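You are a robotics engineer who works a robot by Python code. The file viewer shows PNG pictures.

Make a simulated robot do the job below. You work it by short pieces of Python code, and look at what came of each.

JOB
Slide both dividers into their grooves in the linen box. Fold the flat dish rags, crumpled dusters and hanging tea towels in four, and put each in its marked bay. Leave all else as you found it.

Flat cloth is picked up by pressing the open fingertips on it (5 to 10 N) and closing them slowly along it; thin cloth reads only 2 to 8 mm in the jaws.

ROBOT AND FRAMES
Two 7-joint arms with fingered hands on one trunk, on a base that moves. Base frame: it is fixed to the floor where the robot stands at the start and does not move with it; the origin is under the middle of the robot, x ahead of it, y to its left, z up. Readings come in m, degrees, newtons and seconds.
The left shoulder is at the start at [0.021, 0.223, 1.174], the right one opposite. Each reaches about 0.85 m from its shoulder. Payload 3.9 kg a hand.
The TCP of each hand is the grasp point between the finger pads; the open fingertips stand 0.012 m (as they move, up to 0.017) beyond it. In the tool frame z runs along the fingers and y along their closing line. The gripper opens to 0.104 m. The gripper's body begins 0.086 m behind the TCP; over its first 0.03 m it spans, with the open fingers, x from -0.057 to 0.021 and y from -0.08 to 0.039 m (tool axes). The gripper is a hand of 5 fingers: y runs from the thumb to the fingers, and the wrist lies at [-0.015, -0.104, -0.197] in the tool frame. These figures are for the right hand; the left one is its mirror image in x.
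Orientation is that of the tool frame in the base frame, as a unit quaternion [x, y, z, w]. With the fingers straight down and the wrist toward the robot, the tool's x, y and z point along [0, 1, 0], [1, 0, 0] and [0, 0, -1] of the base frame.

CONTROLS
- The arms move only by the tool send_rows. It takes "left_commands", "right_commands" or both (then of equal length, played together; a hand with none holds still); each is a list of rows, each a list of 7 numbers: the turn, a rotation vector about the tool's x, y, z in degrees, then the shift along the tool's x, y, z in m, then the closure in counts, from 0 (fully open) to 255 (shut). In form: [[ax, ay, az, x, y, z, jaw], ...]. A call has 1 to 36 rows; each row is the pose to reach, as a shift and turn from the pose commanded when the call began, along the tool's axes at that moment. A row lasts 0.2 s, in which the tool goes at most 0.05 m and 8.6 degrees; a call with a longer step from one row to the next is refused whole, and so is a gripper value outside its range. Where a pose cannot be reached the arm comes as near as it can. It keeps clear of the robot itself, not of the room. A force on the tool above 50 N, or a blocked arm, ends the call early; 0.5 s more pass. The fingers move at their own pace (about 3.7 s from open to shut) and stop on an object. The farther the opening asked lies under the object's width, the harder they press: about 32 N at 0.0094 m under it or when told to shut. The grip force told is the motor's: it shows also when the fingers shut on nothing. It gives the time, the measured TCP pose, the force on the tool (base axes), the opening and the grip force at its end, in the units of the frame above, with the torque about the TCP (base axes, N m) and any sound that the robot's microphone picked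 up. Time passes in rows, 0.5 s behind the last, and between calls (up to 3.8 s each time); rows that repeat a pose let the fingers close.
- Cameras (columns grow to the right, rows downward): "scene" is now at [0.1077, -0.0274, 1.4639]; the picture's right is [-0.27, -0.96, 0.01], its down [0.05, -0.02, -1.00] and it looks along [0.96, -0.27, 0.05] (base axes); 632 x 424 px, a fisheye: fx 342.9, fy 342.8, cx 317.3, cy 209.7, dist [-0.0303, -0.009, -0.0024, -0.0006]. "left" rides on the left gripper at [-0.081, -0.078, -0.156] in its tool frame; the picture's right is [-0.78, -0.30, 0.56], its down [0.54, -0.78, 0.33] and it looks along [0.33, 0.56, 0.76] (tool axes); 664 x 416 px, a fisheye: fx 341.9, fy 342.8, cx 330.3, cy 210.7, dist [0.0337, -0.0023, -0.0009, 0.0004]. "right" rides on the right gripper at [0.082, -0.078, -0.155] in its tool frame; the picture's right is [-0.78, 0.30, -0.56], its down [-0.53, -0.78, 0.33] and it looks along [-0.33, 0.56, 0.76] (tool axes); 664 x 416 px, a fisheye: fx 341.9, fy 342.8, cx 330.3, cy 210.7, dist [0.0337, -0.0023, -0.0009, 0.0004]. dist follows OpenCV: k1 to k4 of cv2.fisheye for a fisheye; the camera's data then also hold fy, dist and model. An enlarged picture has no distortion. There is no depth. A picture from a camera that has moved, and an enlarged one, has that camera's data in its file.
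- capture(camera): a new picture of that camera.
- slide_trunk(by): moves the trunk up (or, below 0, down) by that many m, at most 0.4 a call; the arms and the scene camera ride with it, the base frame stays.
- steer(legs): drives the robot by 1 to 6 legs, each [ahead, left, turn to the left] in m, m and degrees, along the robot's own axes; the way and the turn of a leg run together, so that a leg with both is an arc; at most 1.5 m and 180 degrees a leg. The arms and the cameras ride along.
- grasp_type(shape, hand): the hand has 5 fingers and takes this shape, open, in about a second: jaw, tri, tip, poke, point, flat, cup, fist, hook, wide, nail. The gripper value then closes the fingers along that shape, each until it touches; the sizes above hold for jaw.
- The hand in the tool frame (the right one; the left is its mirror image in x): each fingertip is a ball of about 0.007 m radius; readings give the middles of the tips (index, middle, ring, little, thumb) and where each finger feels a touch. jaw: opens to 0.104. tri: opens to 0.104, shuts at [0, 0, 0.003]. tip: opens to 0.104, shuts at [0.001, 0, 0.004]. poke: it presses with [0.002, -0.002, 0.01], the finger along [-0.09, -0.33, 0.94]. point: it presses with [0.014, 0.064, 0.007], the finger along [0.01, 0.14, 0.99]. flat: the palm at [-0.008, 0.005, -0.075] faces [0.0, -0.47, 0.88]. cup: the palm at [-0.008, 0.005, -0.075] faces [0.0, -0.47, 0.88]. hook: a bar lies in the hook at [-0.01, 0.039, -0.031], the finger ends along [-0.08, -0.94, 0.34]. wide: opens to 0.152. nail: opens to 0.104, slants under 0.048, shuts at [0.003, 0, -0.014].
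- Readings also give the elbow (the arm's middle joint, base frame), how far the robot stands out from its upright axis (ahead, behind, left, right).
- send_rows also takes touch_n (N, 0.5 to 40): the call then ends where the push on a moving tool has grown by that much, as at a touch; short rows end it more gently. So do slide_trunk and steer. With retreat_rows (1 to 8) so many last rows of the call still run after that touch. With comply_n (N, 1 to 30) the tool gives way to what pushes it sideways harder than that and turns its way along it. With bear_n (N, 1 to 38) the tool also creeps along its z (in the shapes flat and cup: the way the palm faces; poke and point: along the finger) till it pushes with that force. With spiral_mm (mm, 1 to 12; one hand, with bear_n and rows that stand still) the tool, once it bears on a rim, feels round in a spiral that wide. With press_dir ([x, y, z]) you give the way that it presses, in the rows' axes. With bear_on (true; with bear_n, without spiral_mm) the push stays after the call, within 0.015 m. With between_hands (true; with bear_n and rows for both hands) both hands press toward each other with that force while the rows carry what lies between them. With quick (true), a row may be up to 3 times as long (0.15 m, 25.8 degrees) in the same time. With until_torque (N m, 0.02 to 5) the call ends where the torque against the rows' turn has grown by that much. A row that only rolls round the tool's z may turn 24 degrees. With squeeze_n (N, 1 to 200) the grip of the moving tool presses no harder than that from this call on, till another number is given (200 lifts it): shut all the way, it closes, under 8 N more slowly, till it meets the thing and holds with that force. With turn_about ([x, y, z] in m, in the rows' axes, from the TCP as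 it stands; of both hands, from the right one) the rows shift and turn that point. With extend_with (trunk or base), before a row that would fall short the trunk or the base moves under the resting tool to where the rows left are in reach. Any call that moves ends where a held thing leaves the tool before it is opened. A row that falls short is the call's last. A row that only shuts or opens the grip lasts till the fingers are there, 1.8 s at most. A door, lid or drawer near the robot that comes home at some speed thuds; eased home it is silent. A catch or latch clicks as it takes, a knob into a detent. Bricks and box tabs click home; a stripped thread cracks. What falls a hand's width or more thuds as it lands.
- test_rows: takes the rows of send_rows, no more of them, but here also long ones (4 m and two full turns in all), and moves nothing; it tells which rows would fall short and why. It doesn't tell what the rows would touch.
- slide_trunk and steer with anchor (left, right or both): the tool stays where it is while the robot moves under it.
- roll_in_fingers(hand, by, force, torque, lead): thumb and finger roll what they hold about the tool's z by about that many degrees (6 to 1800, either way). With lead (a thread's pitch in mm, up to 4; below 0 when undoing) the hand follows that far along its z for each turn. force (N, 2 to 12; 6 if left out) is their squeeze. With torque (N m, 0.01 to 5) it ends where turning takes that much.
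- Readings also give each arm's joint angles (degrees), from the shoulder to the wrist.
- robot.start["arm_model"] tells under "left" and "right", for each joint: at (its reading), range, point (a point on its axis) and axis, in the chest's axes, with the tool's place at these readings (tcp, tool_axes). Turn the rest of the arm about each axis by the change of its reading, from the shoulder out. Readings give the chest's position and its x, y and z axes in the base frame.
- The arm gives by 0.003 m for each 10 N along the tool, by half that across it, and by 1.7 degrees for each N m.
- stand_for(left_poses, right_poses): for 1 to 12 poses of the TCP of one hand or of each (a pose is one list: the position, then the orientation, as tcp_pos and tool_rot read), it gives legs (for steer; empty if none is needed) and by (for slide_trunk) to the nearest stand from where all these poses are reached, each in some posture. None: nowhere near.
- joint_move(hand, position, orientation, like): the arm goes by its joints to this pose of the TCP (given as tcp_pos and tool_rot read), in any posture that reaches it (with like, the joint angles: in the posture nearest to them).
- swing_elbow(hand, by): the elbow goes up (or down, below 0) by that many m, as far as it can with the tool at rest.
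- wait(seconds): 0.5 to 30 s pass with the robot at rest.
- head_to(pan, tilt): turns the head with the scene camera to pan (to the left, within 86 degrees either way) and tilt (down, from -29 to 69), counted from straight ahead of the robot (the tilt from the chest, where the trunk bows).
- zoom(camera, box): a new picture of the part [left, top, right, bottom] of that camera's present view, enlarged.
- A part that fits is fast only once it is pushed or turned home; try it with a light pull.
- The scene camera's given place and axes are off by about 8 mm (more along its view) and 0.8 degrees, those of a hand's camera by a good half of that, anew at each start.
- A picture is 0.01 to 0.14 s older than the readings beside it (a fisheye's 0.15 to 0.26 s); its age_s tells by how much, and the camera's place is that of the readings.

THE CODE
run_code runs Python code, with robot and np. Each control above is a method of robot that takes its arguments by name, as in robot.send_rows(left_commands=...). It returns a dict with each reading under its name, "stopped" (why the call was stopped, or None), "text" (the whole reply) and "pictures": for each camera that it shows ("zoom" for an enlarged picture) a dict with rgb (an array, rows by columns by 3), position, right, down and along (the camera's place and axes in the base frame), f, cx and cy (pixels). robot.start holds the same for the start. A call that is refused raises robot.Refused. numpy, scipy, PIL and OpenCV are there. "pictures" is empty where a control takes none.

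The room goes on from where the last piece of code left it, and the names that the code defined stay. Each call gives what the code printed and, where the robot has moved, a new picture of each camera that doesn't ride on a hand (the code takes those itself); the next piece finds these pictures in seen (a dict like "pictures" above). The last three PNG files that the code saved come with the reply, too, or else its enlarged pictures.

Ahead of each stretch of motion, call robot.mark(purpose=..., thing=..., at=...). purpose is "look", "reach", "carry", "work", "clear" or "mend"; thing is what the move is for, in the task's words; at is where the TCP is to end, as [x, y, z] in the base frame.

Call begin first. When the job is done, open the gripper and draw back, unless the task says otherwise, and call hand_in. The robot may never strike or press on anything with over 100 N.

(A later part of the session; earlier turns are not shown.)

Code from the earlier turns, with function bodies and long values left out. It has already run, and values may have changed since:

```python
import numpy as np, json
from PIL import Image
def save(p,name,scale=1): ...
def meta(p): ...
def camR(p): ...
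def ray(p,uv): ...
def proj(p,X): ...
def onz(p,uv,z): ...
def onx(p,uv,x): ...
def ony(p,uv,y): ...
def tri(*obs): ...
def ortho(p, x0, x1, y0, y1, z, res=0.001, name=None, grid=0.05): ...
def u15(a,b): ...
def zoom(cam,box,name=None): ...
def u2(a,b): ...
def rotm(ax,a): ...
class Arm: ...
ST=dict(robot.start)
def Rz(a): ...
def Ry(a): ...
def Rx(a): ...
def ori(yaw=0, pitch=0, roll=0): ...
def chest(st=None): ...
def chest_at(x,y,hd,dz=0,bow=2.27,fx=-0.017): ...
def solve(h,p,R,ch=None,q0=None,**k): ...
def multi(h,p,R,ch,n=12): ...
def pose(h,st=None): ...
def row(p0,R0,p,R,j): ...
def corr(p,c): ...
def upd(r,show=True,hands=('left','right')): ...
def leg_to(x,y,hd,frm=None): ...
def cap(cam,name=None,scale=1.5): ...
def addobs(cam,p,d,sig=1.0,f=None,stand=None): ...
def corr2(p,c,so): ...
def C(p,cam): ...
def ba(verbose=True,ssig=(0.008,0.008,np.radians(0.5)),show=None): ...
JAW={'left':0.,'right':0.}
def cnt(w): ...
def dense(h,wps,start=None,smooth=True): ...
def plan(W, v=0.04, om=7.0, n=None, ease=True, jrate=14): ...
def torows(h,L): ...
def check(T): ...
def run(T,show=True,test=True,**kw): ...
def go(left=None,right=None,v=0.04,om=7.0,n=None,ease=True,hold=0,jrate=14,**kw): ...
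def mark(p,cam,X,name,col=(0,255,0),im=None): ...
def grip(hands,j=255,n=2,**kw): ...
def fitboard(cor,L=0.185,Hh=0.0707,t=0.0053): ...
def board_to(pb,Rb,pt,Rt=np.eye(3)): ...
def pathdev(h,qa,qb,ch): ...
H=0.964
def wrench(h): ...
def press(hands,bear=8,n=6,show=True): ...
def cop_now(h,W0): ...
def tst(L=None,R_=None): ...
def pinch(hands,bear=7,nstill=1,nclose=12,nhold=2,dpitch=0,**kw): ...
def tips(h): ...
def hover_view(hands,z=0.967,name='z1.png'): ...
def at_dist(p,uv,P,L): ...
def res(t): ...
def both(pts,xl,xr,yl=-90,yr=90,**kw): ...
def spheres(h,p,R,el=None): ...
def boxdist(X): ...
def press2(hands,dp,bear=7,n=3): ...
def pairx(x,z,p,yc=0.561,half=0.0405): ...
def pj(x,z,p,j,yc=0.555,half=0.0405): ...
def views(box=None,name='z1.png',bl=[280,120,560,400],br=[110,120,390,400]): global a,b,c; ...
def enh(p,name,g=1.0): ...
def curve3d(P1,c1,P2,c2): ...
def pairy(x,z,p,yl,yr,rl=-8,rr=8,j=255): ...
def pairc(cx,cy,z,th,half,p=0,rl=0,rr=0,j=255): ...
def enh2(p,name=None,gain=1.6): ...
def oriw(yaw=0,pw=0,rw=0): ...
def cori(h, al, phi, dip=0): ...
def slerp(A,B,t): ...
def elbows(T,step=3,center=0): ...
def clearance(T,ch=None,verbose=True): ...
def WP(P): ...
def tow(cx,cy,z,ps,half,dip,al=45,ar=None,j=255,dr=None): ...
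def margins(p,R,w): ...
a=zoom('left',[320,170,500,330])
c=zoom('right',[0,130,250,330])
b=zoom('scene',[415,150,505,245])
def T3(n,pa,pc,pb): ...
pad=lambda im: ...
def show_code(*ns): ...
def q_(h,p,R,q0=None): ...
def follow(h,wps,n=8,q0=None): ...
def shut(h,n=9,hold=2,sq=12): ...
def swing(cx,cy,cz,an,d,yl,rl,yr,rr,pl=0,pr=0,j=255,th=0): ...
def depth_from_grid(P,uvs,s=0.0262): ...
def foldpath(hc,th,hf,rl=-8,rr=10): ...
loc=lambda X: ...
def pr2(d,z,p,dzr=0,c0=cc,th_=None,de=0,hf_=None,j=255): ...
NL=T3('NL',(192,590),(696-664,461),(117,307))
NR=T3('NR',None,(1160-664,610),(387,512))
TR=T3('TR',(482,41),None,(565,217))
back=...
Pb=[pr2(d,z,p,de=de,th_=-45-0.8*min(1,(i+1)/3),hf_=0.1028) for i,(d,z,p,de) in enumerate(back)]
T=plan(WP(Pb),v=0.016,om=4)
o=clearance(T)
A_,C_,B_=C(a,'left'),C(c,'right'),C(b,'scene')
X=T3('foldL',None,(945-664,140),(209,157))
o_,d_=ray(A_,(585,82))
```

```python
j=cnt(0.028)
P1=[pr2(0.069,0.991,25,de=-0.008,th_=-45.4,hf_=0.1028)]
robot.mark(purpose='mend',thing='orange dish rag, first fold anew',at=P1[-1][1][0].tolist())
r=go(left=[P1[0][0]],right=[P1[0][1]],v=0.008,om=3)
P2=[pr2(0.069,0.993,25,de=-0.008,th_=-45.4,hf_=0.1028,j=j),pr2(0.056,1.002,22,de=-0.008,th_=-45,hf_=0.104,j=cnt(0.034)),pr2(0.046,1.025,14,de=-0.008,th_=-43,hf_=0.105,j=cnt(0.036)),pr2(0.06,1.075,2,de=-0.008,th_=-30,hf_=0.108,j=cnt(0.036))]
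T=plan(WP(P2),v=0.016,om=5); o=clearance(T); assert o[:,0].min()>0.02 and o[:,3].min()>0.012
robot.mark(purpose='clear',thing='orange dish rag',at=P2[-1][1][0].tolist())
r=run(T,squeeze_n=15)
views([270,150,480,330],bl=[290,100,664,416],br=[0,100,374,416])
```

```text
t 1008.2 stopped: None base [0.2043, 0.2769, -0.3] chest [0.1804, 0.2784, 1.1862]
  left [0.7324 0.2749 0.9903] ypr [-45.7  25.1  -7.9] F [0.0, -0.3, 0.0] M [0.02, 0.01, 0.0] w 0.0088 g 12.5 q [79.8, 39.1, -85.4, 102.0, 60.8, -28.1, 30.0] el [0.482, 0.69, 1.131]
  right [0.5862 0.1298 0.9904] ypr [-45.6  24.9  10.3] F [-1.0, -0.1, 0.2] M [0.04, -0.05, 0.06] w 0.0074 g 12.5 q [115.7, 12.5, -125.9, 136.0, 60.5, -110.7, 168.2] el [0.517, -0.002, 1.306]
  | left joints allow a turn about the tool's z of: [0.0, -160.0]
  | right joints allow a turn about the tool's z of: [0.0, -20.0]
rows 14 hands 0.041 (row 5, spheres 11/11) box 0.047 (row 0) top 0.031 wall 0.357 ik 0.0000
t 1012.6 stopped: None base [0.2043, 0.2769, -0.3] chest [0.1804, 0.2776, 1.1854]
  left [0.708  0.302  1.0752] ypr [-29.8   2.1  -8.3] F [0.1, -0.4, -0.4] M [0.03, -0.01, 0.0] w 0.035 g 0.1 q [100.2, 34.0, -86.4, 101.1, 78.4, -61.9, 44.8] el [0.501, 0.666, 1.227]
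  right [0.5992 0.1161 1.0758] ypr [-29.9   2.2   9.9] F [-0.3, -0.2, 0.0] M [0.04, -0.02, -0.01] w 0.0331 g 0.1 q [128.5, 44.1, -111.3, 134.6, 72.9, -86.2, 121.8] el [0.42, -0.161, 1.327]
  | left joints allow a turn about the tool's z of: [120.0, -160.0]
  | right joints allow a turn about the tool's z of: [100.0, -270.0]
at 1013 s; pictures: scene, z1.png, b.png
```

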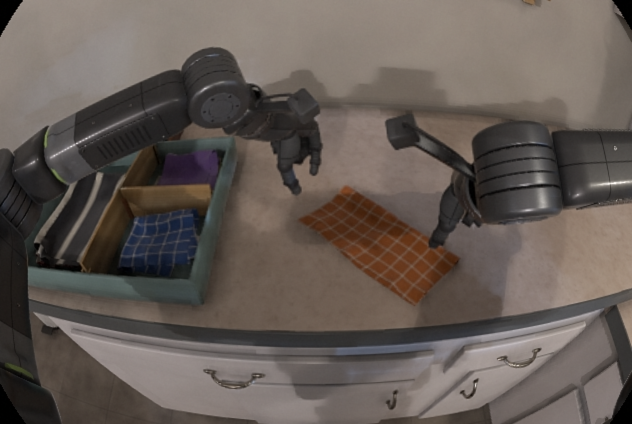

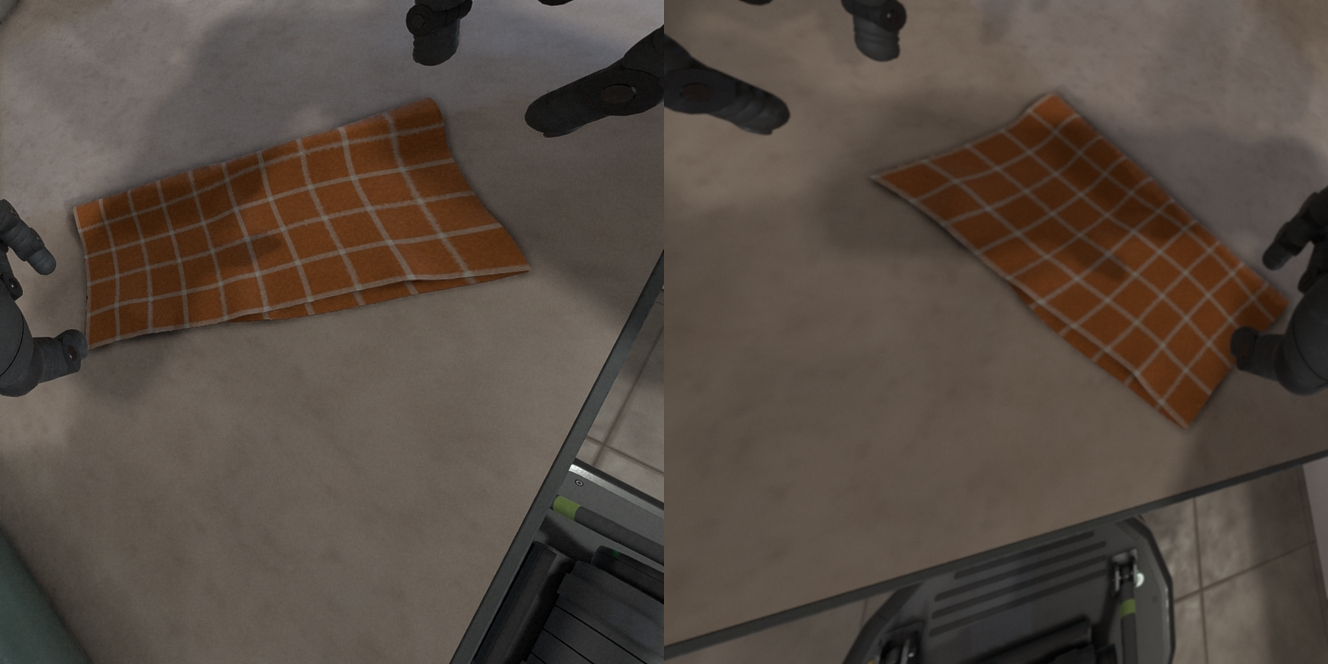

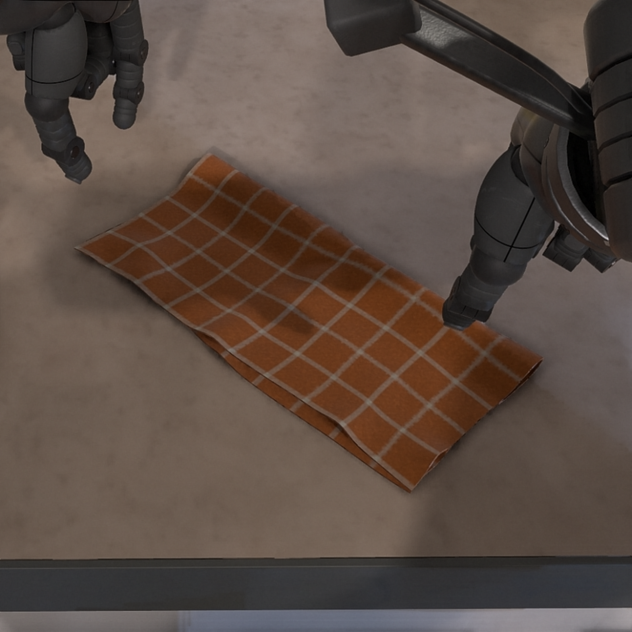

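```python
A_,C_,B_=C(a,'left'),C(c,'right'),C(b,'scene')
OH={'fl':onz(B_,(75,249),0.971),'fr':onz(B_,(412,489),0.970),'kl':onz(B_,(211,153),0.976),'kr':onz(B_,(543,359),0.976)}; print({k:v.round(4).tolist() for k,v in OH.items()})
b=zoom('scene',[95,185,225,305],'b.png'); enh(b,'b.png')
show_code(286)
```

```text
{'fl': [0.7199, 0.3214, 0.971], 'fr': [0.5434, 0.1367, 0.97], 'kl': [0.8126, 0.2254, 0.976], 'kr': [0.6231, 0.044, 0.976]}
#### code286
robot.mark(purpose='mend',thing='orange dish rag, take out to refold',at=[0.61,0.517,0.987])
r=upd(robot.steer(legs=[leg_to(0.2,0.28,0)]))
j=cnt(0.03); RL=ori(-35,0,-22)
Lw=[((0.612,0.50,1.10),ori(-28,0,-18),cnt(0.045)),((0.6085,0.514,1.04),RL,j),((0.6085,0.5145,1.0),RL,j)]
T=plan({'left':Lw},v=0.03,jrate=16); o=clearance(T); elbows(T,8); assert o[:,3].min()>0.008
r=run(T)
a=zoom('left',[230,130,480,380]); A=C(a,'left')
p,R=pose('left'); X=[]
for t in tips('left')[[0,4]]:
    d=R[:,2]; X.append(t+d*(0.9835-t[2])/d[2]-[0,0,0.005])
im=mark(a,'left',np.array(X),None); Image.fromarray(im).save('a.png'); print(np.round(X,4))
at 1013 s; pictures: b.png
```

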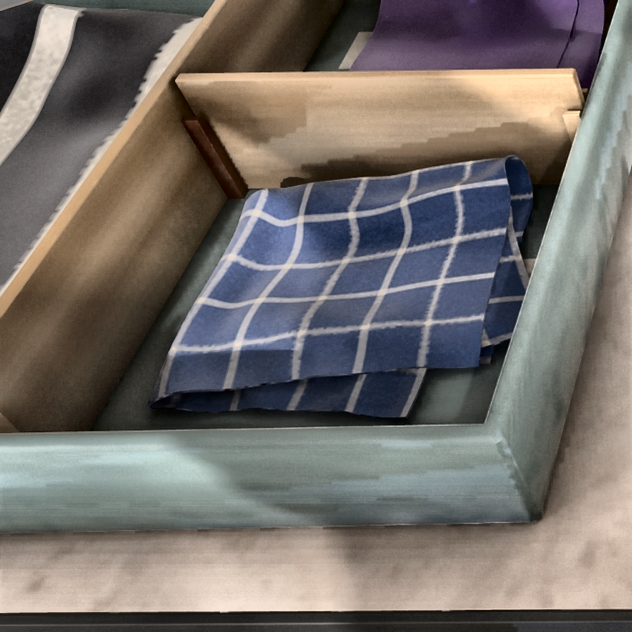

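```python
j=cnt(0.03)
Lw=[((0.665,0.40,1.105),ori(-42,0,-6),j),((0.612,0.525,1.075),ori(-60,0,-6),j)]
T=plan({'left':Lw},v=0.035); o=clearance(T); elbows(T,4); assert o[:,3].min()>0.015
robot.mark(purpose='mend',thing='blue dish rag, take out to refold',at=[0.60,0.545,0.985])
r=run(T)
a=zoom('left',[230,100,530,400]); enh(a,'a.png'); b=zoom('scene',[95,185,225,305]); enh(b,'b.png')
o=ortho(C(a,'left'),0.54,0.76,0.45,0.67,0.978,res=0.0004,name='o.png')
```

```text
rows 9 hands 0.061 (row 0, spheres 11/11) box 0.057 (row 7) top 0.136 wall 0.376 ik 0.0000
left
   0 [0.702 0.315 1.082] [101.  36. -86. 102.  81. -62.  42.] [0.495 0.676 1.229] 0.0
   4 [0.653 0.427 1.104] [101.  55. -80. 108.  99. -67.  12.] [0.424 0.756 1.22 ] 0.0
   8 [0.612 0.525 1.075] [ 95.  70. -78. 108. 114. -71. -20.] [0.35  0.803 1.195] 0.0
t 1015.5 stopped: None base [0.2043, 0.2769, -0.3] chest [0.1795, 0.2787, 1.186]
  left [0.6118 0.5249 1.0762] ypr [-60.2  -0.3  -5.7] F [0.3, -0.2, -0.3] M [0.01, 0.02, -0.03] w 0.0293 g 0.2 q [92.9, 70.0, -75.2, 108.4, 112.9, -72.1, -19.2] el [0.352, 0.801, 1.193]
  | left joints allow a turn about the tool's z of: [150.0, -200.0]
at 1015 s; pictures: scene, a.png, b.png, o.png
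```

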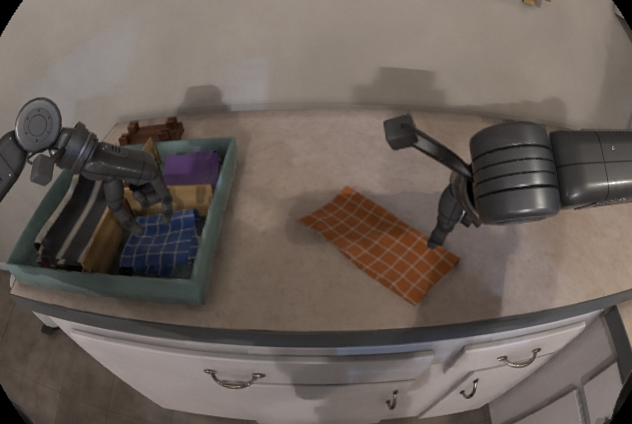

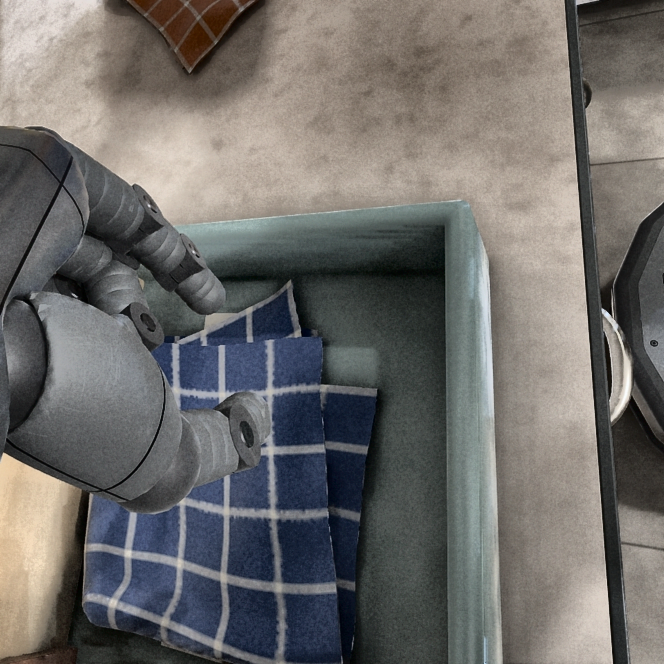

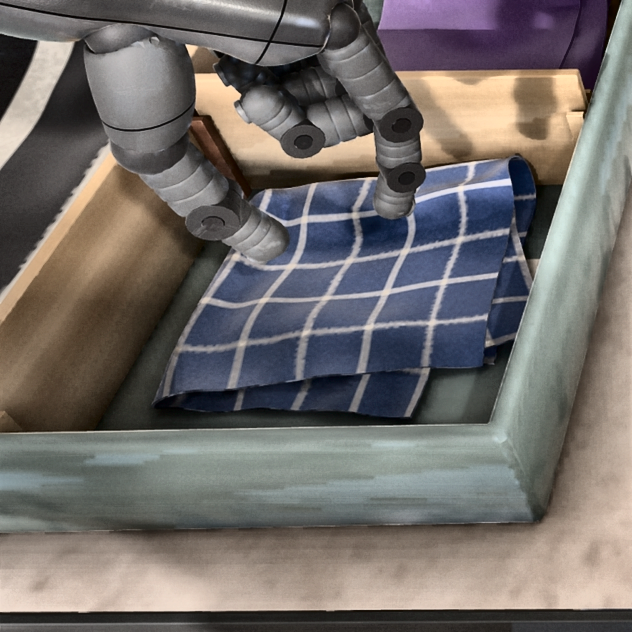

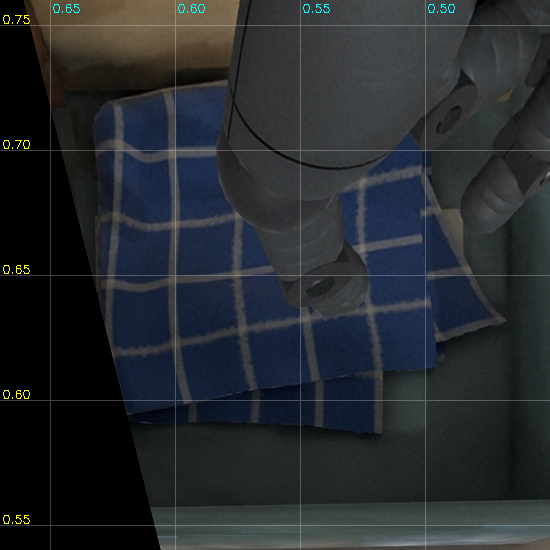

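```python
j=cnt(0.03); RL=ori(-100,0,0)
Lw=[((0.604,0.548,1.04),ori(-92,0,0),j),((0.6022,0.5525,0.998),RL,j)]
T=plan({'left':Lw},v=0.025,om=6); o=clearance(T); elbows(T,8); assert o[:,3].min()>0.008
r=run(T)
a=zoom('left',[250,150,470,370]); A=C(a,'left')
p,R=pose('left'); X=[]
for t in tips('left')[[0,4]]: X.append([t[0],t[1],0.977])
im=mark(a,'left',np.array(X),None,im=enh(a,None)); Image.fromarray(im).save('a.png'); print(np.round(X,4))
b=zoom('scene',[95,185,225,305]); enh(b,'b.png')
```

```text
rows 9 hands 0.278 (row 0, spheres 6/11) box 0.029 (row 8) top 0.059 wall 0.455 ik 0.0000
left
   0 [0.611 0.527 1.076] [ 93.  70. -75. 108. 114. -73. -23.] [0.353 0.802 1.192] 0.0
   8 [0.602 0.552 0.998] [ 83.  67. -76.  99. 122. -82. -69.] [0.369 0.794 1.166] 0.0
t 1017.7 stopped: None base [0.2043, 0.2769, -0.3] chest [0.1796, 0.2786, 1.1856]
  left [0.6018 0.5524 0.9978] ypr [-99.6   0.3   0. ] F [0.3, -0.4, -0.1] M [0.06, 0.04, -0.03] w 0.0293 g 0.0 q [84.4, 67.2, -78.6, 98.8, 122.5, -80.9, -69.3] el [0.366, 0.794, 1.17]
  | left joints allow a turn about the tool's z of: [120.0, -210.0]
[[0.5984 0.5306 0.977 ]
 [0.6058 0.5749 0.977 ]]
at 1018 s; pictures: scene, a.png, b.png
```

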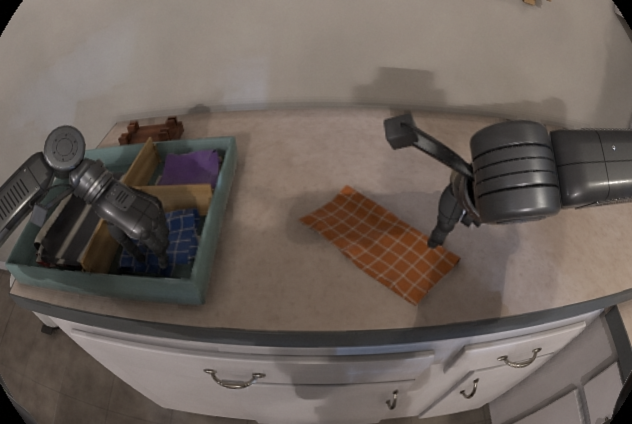

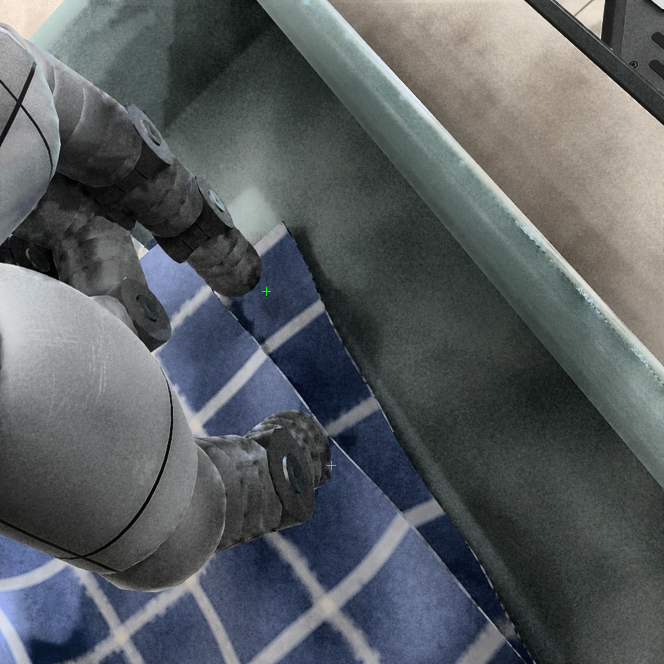

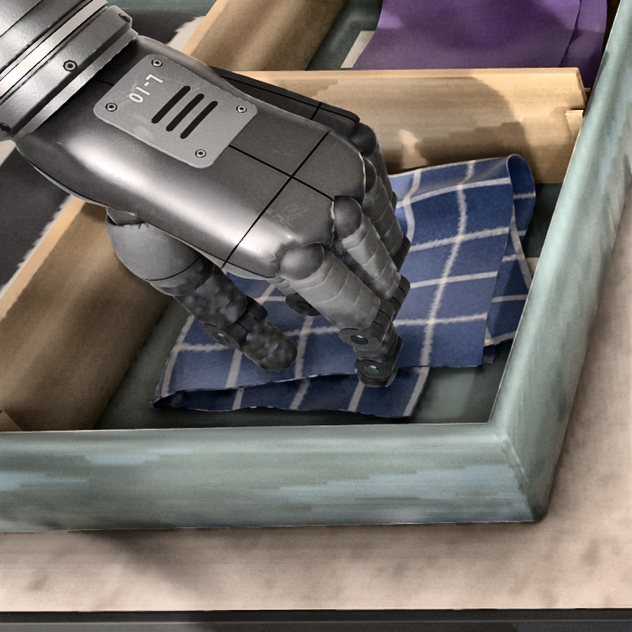

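```python
W0={h:wrench(h) for h in('left','right')}
press2(['left'],{'left':0},bear=6,n=7)
print(ST['left_fingertips'][0],ST['left_fingertips'][4],ST.get('left_touch'))
```

```text
t 1019.3 stopped: None base [0.2043, 0.2769, -0.3] chest [0.1789, 0.2782, 1.1857]
  left [0.6015 0.5517 0.9875] ypr [-99.5   0.1   0.2] F [0.5, -0.2, 7.6] M [0.25, -0.04, -0.04] w 0.0283 g 0.0 q [83.1, 67.2, -78.8, 99.1, 121.7, -79.7, -69.9] el [0.366, 0.794, 1.167]
  | left_mean force: [0.3, -0.33, 1.83]
  | right_mean force: [-0.16, -0.2, 0.12]
  | left joints allow a turn about the tool's z of: [130.0, -210.0]
left F [0.2 0.2 7.7] cop [ 0.0062 -0.0261]
[0.0003, 0.022, 0.0046] [0.0014, -0.0226, 0.0031] [None, None, None, None, [-0.0049, -0.0282, 0.0123]]
at 1019 s; pictures: scene
```

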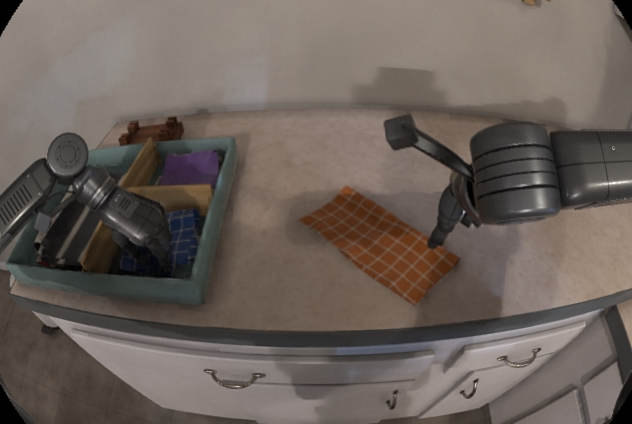

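```python
press2(['left'],{'left':-2.5},bear=6,n=4)
print(ST['left_fingertips'][0],ST['left_fingertips'][4])
```

```text
t 1020.4 stopped: None base [0.2043, 0.2769, -0.3] chest [0.1792, 0.2781, 1.1856]
  left [0.6018 0.5518 0.9867] ypr [-99.8  -2.3   0.1] F [0.8, -0.9, 5.5] M [0.18, -0.03, -0.05] w 0.0314 g 0.1 q [83.8, 66.7, -79.1, 100.0, 119.4, -80.2, -68.1] el [0.369, 0.793, 1.168]
  | left_mean force: [0.81, -0.64, 5.45]
  | right_mean force: [-0.19, -0.25, 0.12]
  | left joints allow a turn about the tool's z of: [130.0, -200.0]
left F [ 0.5 -0.5  5.6] cop [ 0.0087 -0.0232]
[0.0001, 0.0218, 0.0031] [0.0011, -0.0222, 0.0025]
at 1021 s; pictures: scene
```

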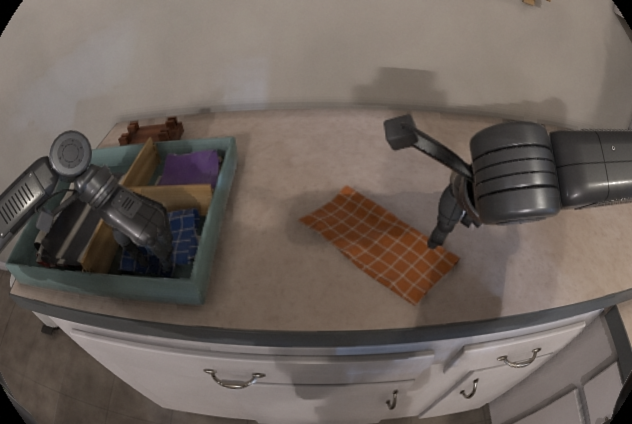

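```python
def cop(h):
    F,M=wrench(h); F=F-W0[h][0]; M=M-W0[h][1]; p,R=pose(h); c_=np.array([-M[1],M[0],0])/max(F[2],0.5); return (R.T@c_)[1]
press2(['left'],{'left':-1.6},bear=6.5,n=3)
cp=cop('left')
if abs(cp)<0.014:
    r=pinch(['left'],bear=6.5,nstill=1,nclose=8,nhold=2,dpitch=float(cp*20),squeeze_n=12)
a=zoom('left',[250,150,470,370]); enh(a,'a.png')
```

```text
t 1021.7 stopped: None base [0.2043, 0.2769, -0.3] chest [0.179, 0.2785, 1.1856]
  left [0.601  0.5522 0.9853] ypr [-99.8  -4.1  -0. ] F [-0.3, 0.6, 5.5] M [0.12, 0.03, -0.03] w 0.0222 g 0.9 q [84.2, 66.3, -79.3, 100.7, 117.7, -80.5, -66.7] el [0.371, 0.792, 1.169]
  | left_mean force: [0.13, 0.69, 4.35]
  | right_mean force: [-0.21, -0.25, 0.12]
  | left joints allow a turn about the tool's z of: [130.0, -200.0]
left F [-0.6  1.   5.6] cop [-0.0001 -0.0108]
t 1025.0 stopped: None base [0.2043, 0.2769, -0.3] chest [0.1789, 0.2786, 1.1856]
  left [0.6013 0.5526 0.9849] ypr [-99.6  -4.1  -0. ] F [-0.7, 1.2, 6.8] M [0.13, 0.0, -0.01] w 0.0101 g 11.9 q [84.1, 66.3, -79.3, 100.7, 117.7, -80.5, -66.7] el [0.371, 0.792, 1.169]
  | left_mean force: [-0.06, 0.86, 6.55]
  | right_mean force: [-0.27, -0.29, 0.07]
  | left joints allow a turn about the tool's z of: [130.0, -200.0]
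left tips [-0.0014, 0.0075, 0.0026] [-0.0013, -0.0078, 0.0018]
at 1025 s; pictures: scene, a.png
```

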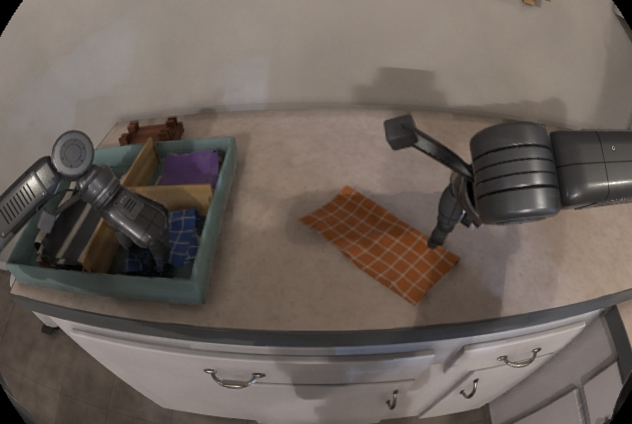

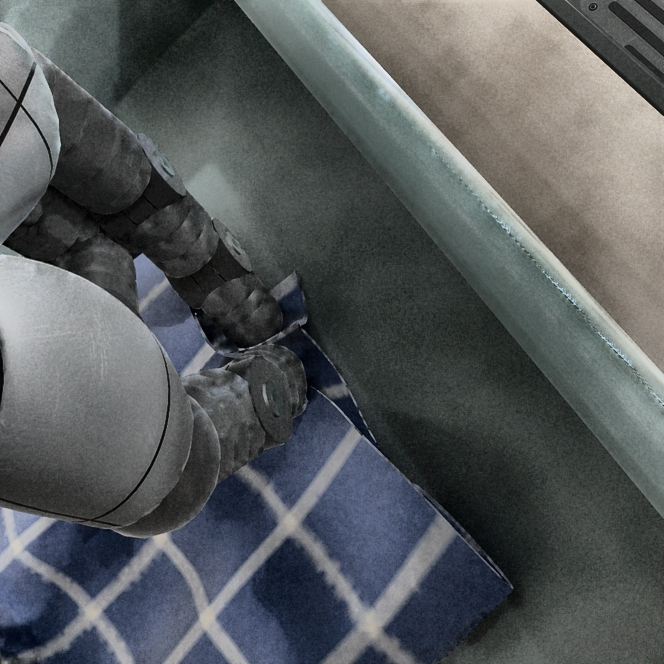

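```python
Lw=[((0.603,0.553,1.02),ori(-99,-3,0),255),((0.635,0.56,1.10),ori(-90,0,-8),255),((0.66,0.56,1.19),ori(-75,4,-18),255)]
T=plan({'left':Lw},v=0.022,om=5); o=clearance(T); elbows(T,8)
robot.mark(purpose='mend',thing='blue dish rag, take out to refold',at=[0.66,0.56,1.19])
r=run(T)
a=zoom('left',[250,120,550,416]); enh(a,'a.png'); b=zoom('scene',[60,60,280,300]); enh(b,'b.png')
```

```text
rows 12 hands 0.294 (row 3, spheres 6/11) box 0.025 (row 0) top 0.052 wall 0.388 ik 0.0000
left
   0 [0.601 0.553 0.994] [ 85.  66. -79. 100. 118. -81. -66.] [0.371 0.793 1.17 ] 0.0
   8 [0.649 0.56  1.145] [100.  55. -75.  75. 129. -99. -47.] [0.424 0.757 1.218] 0.0
   11 [0.66 0.56 1.19] [ 104.   52.  -75.   66.  132. -102.  -39.] [0.434 0.746 1.235] 0.0
t 1028.2 stopped: None base [0.2043, 0.2769, -0.3] chest [0.1807, 0.2785, 1.1834]
  left [0.6612 0.5596 1.1874] ypr [-75.4   3.8 -18.2] F [0.5, -0.3, -0.5] M [0.0, 0.06, -0.08] w 0.0099 g 11.5 q [103.6, 51.4, -73.9, 66.2, 131.3, -102.4, -38.9] el [0.436, 0.744, 1.232]
  | left joints allow a turn about the tool's z of: [30.0, -180.0]
at 1029 s; pictures: scene, a.png, b.png
```

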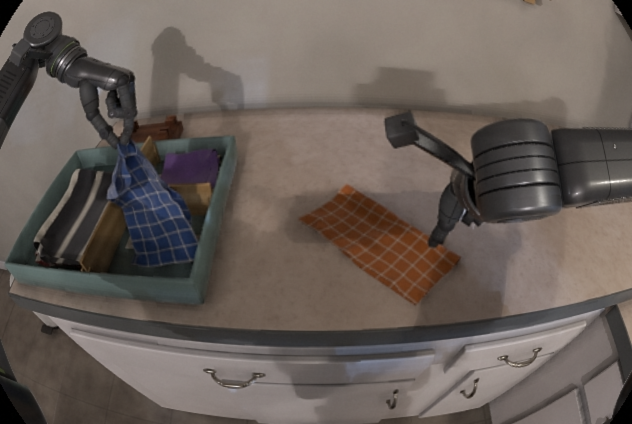

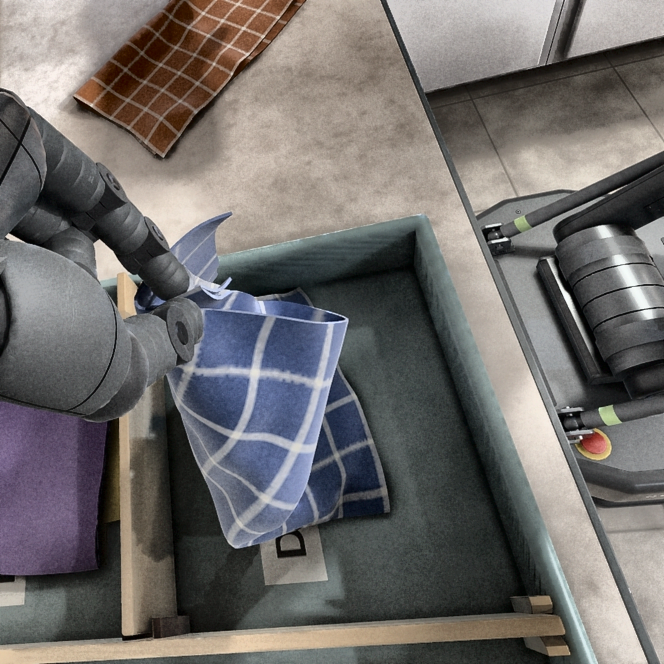

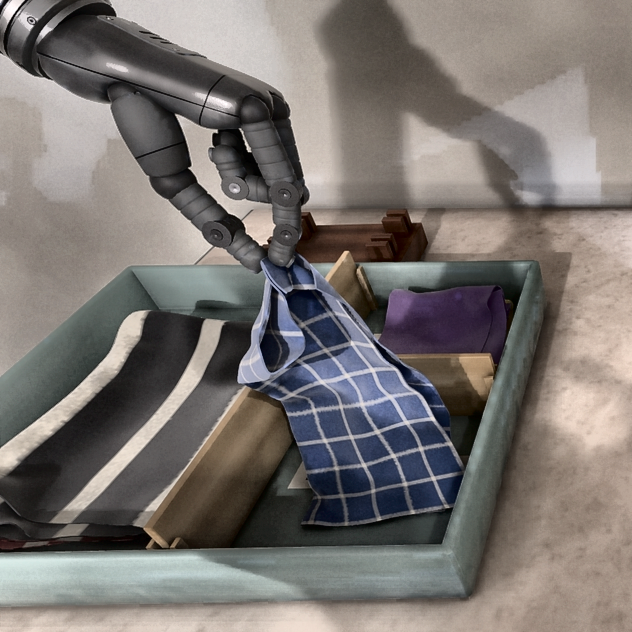

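```python
jr=cnt(0.036)
Lw=[((0.662,0.55,1.27),ori(-62,10,-22),255),((0.675,0.46,1.325),ori(-45,14,-22),255),((0.70,0.30,1.32),ori(-25,14,-20),255)]
Rw=[((0.615,0.105,1.09),ori(-20,2,22),jr),((0.645,0.10,1.12),ori(-8,0,42),jr),((0.68,0.11,1.15),ori(0,0,58),jr)]
T=plan({'left':Lw,'right':Rw},v=0.025,om=5); o=clearance(T); elbows(T,8); assert o[:,0].min()>0.03
robot.mark(purpose='mend',thing='blue dish rag, take out to refold',at=[0.70,0.03,1.32])
r=run(T)
r=upd(robot.steer(legs=[leg_to(0.2,0.0,0)]))
L0=cap('left'); R0=cap('right')
Image.fromarray(np.hstack([L0['rgb'],R0['rgb']]).astype(np.uint8)).save('z1.png')
```

```text
rows 17 hands 0.235 (row 16, spheres 0/0) box 0.162 (row 0) top 0.137 wall 0.383 ik 0.0000
left
   0 [0.661 0.559 1.2  ] [ 105.   51.  -74.   65.  132. -102.  -37.] [0.436 0.744 1.236] 0.0
   8 [0.674 0.467 1.325] [116.  50. -73.  75. 128. -81.  -1.] [0.426 0.738 1.282] 0.0
   16 [0.7  0.3  1.32] [126.  34. -85.  88. 103. -61.  42.] [0.457 0.667 1.341] 0.0
right
   0 [0.601 0.115 1.077] [ 128.   46. -111.  135.   72.  -84.  120.] [ 0.414 -0.169  1.32 ] 0.0
   8 [0.643 0.1   1.118] [ 123.   73. -109.  127.   80.  -44.   85.] [ 0.32  -0.251  1.237] 0.0
   16 [0.68 0.11 1.15] [ 114.   71. -105.  113.  113.  -29.   54.] [ 0.335 -0.248  1.225] 0.0
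t 1033.0 stopped: None base [0.2043, 0.2769, -0.3] chest [0.1799, 0.2767, 1.1865]
  left [0.6998 0.3006 1.3199] ypr [-24.8  14.1 -19.7] F [0.1, -0.1, -0.2] M [0.01, 0.01, 0.0] w 0.0098 g 12.0 q [125.1, 34.6, -84.9, 88.5, 102.6, -61.2, 42.1] el [0.455, 0.669, 1.342]
  right [0.6793 0.1084 1.1497] ypr [ 0.1 -0.  58. ] F [-0.3, -0.8, 0.1] M [0.04, 0.03, -0.02] w 0.0331 g 0.1 q [112.2, 71.1, -103.5, 113.2, 112.1, -28.8, 54.1] el [0.334, -0.25, 1.225]
  | left joints allow a turn about the tool's z of: [100.0, -110.0]
  | right joints allow a turn about the tool's z of: [160.0, -10.0]
t 1035.7 stopped: None base [0.1963, -0.0003, -0.2] chest [0.1749, 0.0004, 1.1865]
  left [0.6947 0.0247 1.3198] ypr [-24.7  14.  -19.7] F [0.0, -0.4, -0.1] M [0.05, 0.0, 0.01] w 0.0098 g 12.4 q [125.1, 34.5, -84.9, 88.5, 102.7, -61.2, 42.1] el [0.449, 0.394, 1.342]
  right [ 0.6746 -0.1673  1.1496] ypr [ 0.3  0.  58. ] F [-0.3, -0.7, 0.2] M [0.01, 0.05, -0.04] w 0.0331 g 0.1 q [112.2, 71.1, -103.4, 113.2, 112.1, -28.8, 54.1] el [0.329, -0.525, 1.225]
at 1036 s; pictures: scene, z1.png
```

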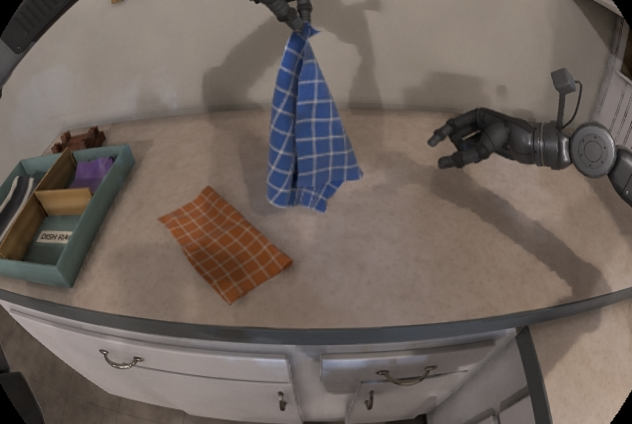

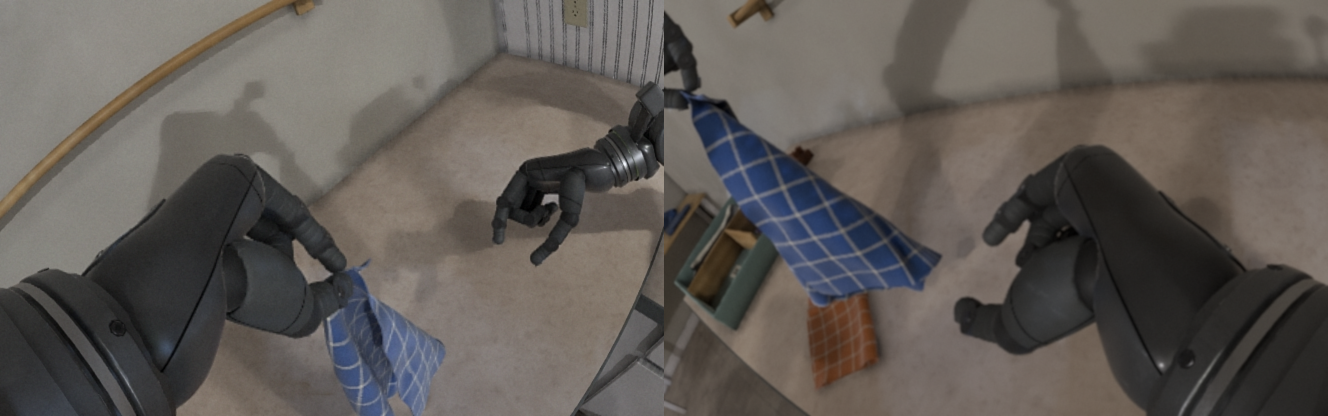

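```python
views([240,20,440,230],bl=[300,246,470,416],br=[110,160,310,360])
Image.fromarray(np.hstack([enh(a,None),enh(c,None)])).save('z1.png'); enh(b,'b.png')
```

```text
at 1041 s; pictures: z1.png, b.png
```

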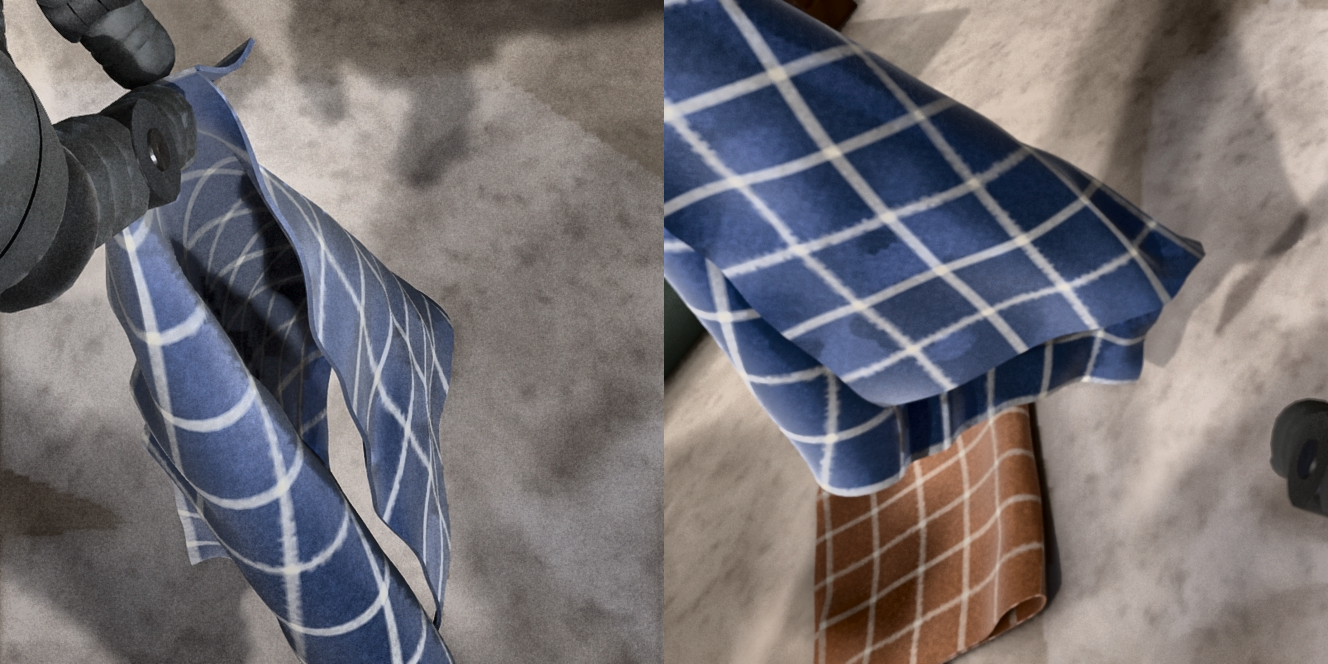

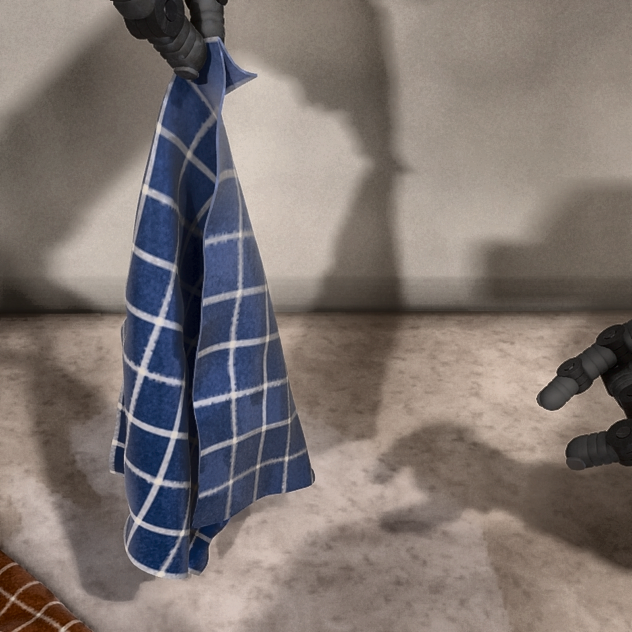

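```python
A_,C_,B_=C(a,'left'),C(c,'right'),C(b,'scene')
K1=T3('front corner',(440,625),(885-664,405),(195,530))
T3('front corner noA',None,(885-664,405),(195,530))
K2=T3('right tip',(452,325),(1203-664,255),(314,485))
K3=T3('left back corner',(190,563),None,(110,472))
T3('bottom L',None,(830-664,492),(135,560))
T3('bottom R',None,(1143-664,378),(205,570))
T3('top tip',(253,40),None,(257,76))
print(pose('left')[0])
a2=zoom('left',[310,316,460,416]); c2=zoom('right',[0,60,160,220]); b2=zoom('scene',[260,0,350,90])
Image.fromarray(np.hstack([enh(a2,None),enh(c2,None)])).save('z1.png'); enh(b2,'b.png')
```

```text
front corner [0.6495 0.0369 1.0993] [0.0036, 0.0012, 0.0042]
front corner noA [0.6473 0.0331 1.1018] [0.0014, 0.0014]
right tip [ 0.7241 -0.0378  1.0701] [0.0111, 0.0106, 0.0006]
left back corner [0.7171 0.0866 1.0872] [0.0011, 0.0011]
bottom L [0.6243 0.0607 1.0907] [0.0071, 0.0071]
bottom R [0.7142 0.0311 1.0028] [0.0039, 0.0039]
top tip [0.6944 0.0002 1.3066] [0.0008, 0.0008]
[0.6947 0.0247 1.3198]
at 1043 s; pictures: z1.png, b.png
```

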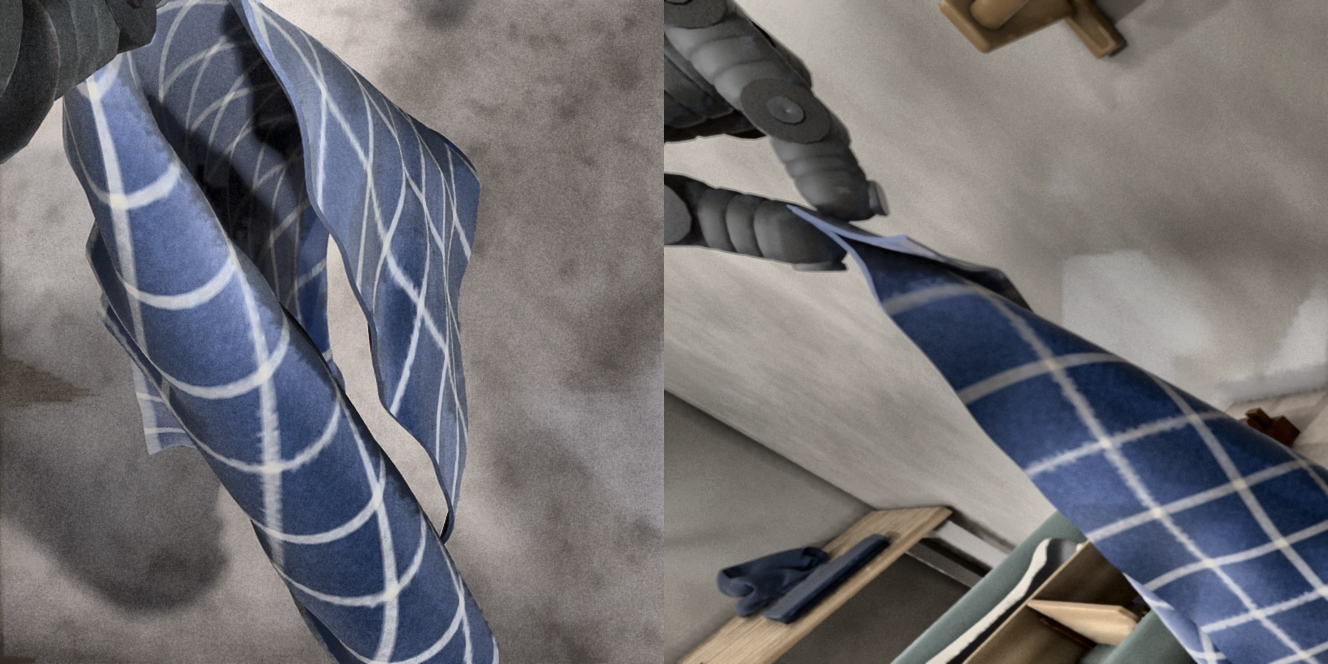

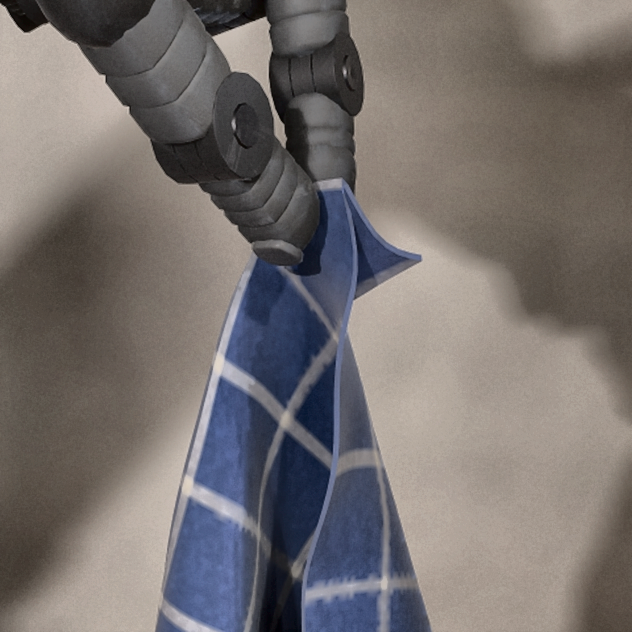

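```python
Lw=[((0.665,0.012,1.325),ori(-68,16,-17),255),((0.64,0.0,1.328),ori(-110,18,-14),255)]
Rw=[((0.678,-0.168,1.14),ori(8,0,64),JAW['right']),((0.69,-0.168,1.13),ori(16,0,70),JAW['right'])]
T=plan({'left':Lw,'right':Rw},v=0.02,om=4.5); o=clearance(T); elbows(T,8); assert o[:,0].min()>0.03
for h in T: T[h]+=[T[h][-1]]*2
robot.mark(purpose='mend',thing='blue dish rag, take a neighbouring corner',at=[0.68,-0.05,1.115])
r=run(T)
L0=cap('left'); R0=cap('right')
Image.fromarray(np.hstack([L0['rgb'],R0['rgb']]).astype(np.uint8)).save('z1.png')
```

```text
rows 21 hands 0.231 (row 8, spheres 0/0) box 0.251 (row 9) top 0.131 wall 0.338 ik 0.0000
left
   0 [0.693 0.024 1.32 ] [124.  34. -84.  88. 104. -61.  40.] [0.452 0.392 1.339] 0.0
   8 [0.67  0.014 1.324] [114.  29. -71.  73. 125. -72.  -3.] [0.487 0.364 1.304] 0.0
   16 [0.648 0.004 1.327] [111.  14. -64.  47. 137. -98. -35.] [0.516 0.283 1.302] 0.0
   20 [0.64  0.    1.328] [ 113.    5.  -63.   31.  139. -111.  -48.] [0.517 0.231 1.314] 0.0
right
   0 [ 0.675 -0.167  1.149] [ 111.   71. -103.  113.  113.  -29.   52.] [ 0.33  -0.526  1.223] 0.0
   8 [ 0.677 -0.168  1.142] [101.  70. -96. 107. 133. -31.  31.] [ 0.339 -0.524  1.205] 0.0
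   16 [ 0.685 -0.168  1.134] [ 92.  67. -89.  99. 148. -37.  14.] [ 0.358 -0.517  1.186] 0.0
   20 [ 0.69  -0.168  1.13 ] [ 89.  65. -86.  95. 153. -41.   8.] [ 0.369 -0.511  1.178] 0.0
t 1048.1 stopped: None base [0.1963, -0.0003, -0.1] chest [0.1756, 0.0008, 1.1868]
  left [0.6399 0.0016 1.328 ] ypr [-110.1   18.2  -13.9] F [0.3, -0.3, -0.6] M [-0.01, 0.06, -0.07] w 0.0098 g 12.3 q [112.7, 5.3, -61.8, 32.9, 139.1, -110.9, -47.0] el [0.517, 0.237, 1.312]
  right [ 0.6897 -0.167   1.13  ] ypr [16.  -0.2 70. ] F [0.0, -1.0, 0.2] M [-0.01, 0.04, -0.01] w 0.0331 g 0.0 q [82.2, 64.7, -77.4, 95.3, 146.6, -42.2, 13.3] el [0.368, -0.509, 1.164]
  | left_mean force: [0.22, -0.18, -0.46]
  | right_mean force: [-0.06, -1.01, 0.13]
  | left joints allow a turn about the tool's z of: [0.0, -160.0]
  | right joints allow a turn about the tool's z of: [130.0, -110.0]
at 1048 s; pictures: scene, z1.png
```

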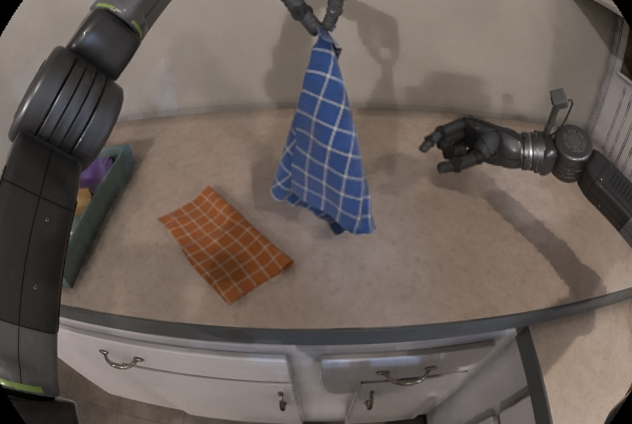

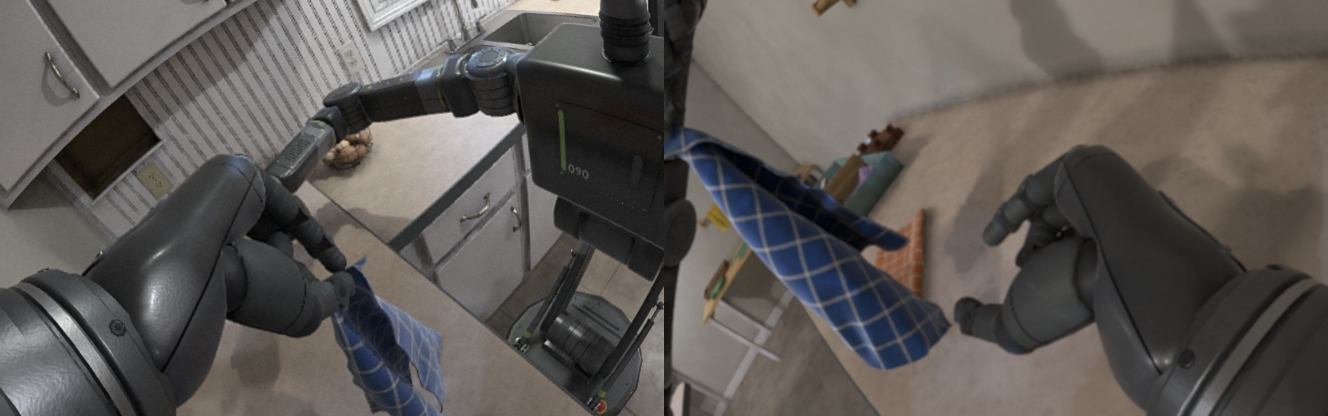

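```python
views([240,50,440,250],bl=[300,246,470,416],br=[120,170,330,380])
Image.fromarray(np.hstack([enh(a,None),enh(c,None)])).save('z1.png'); enh(b,'b.png')
```

```text
at 1049 s; pictures: z1.png, b.png
```

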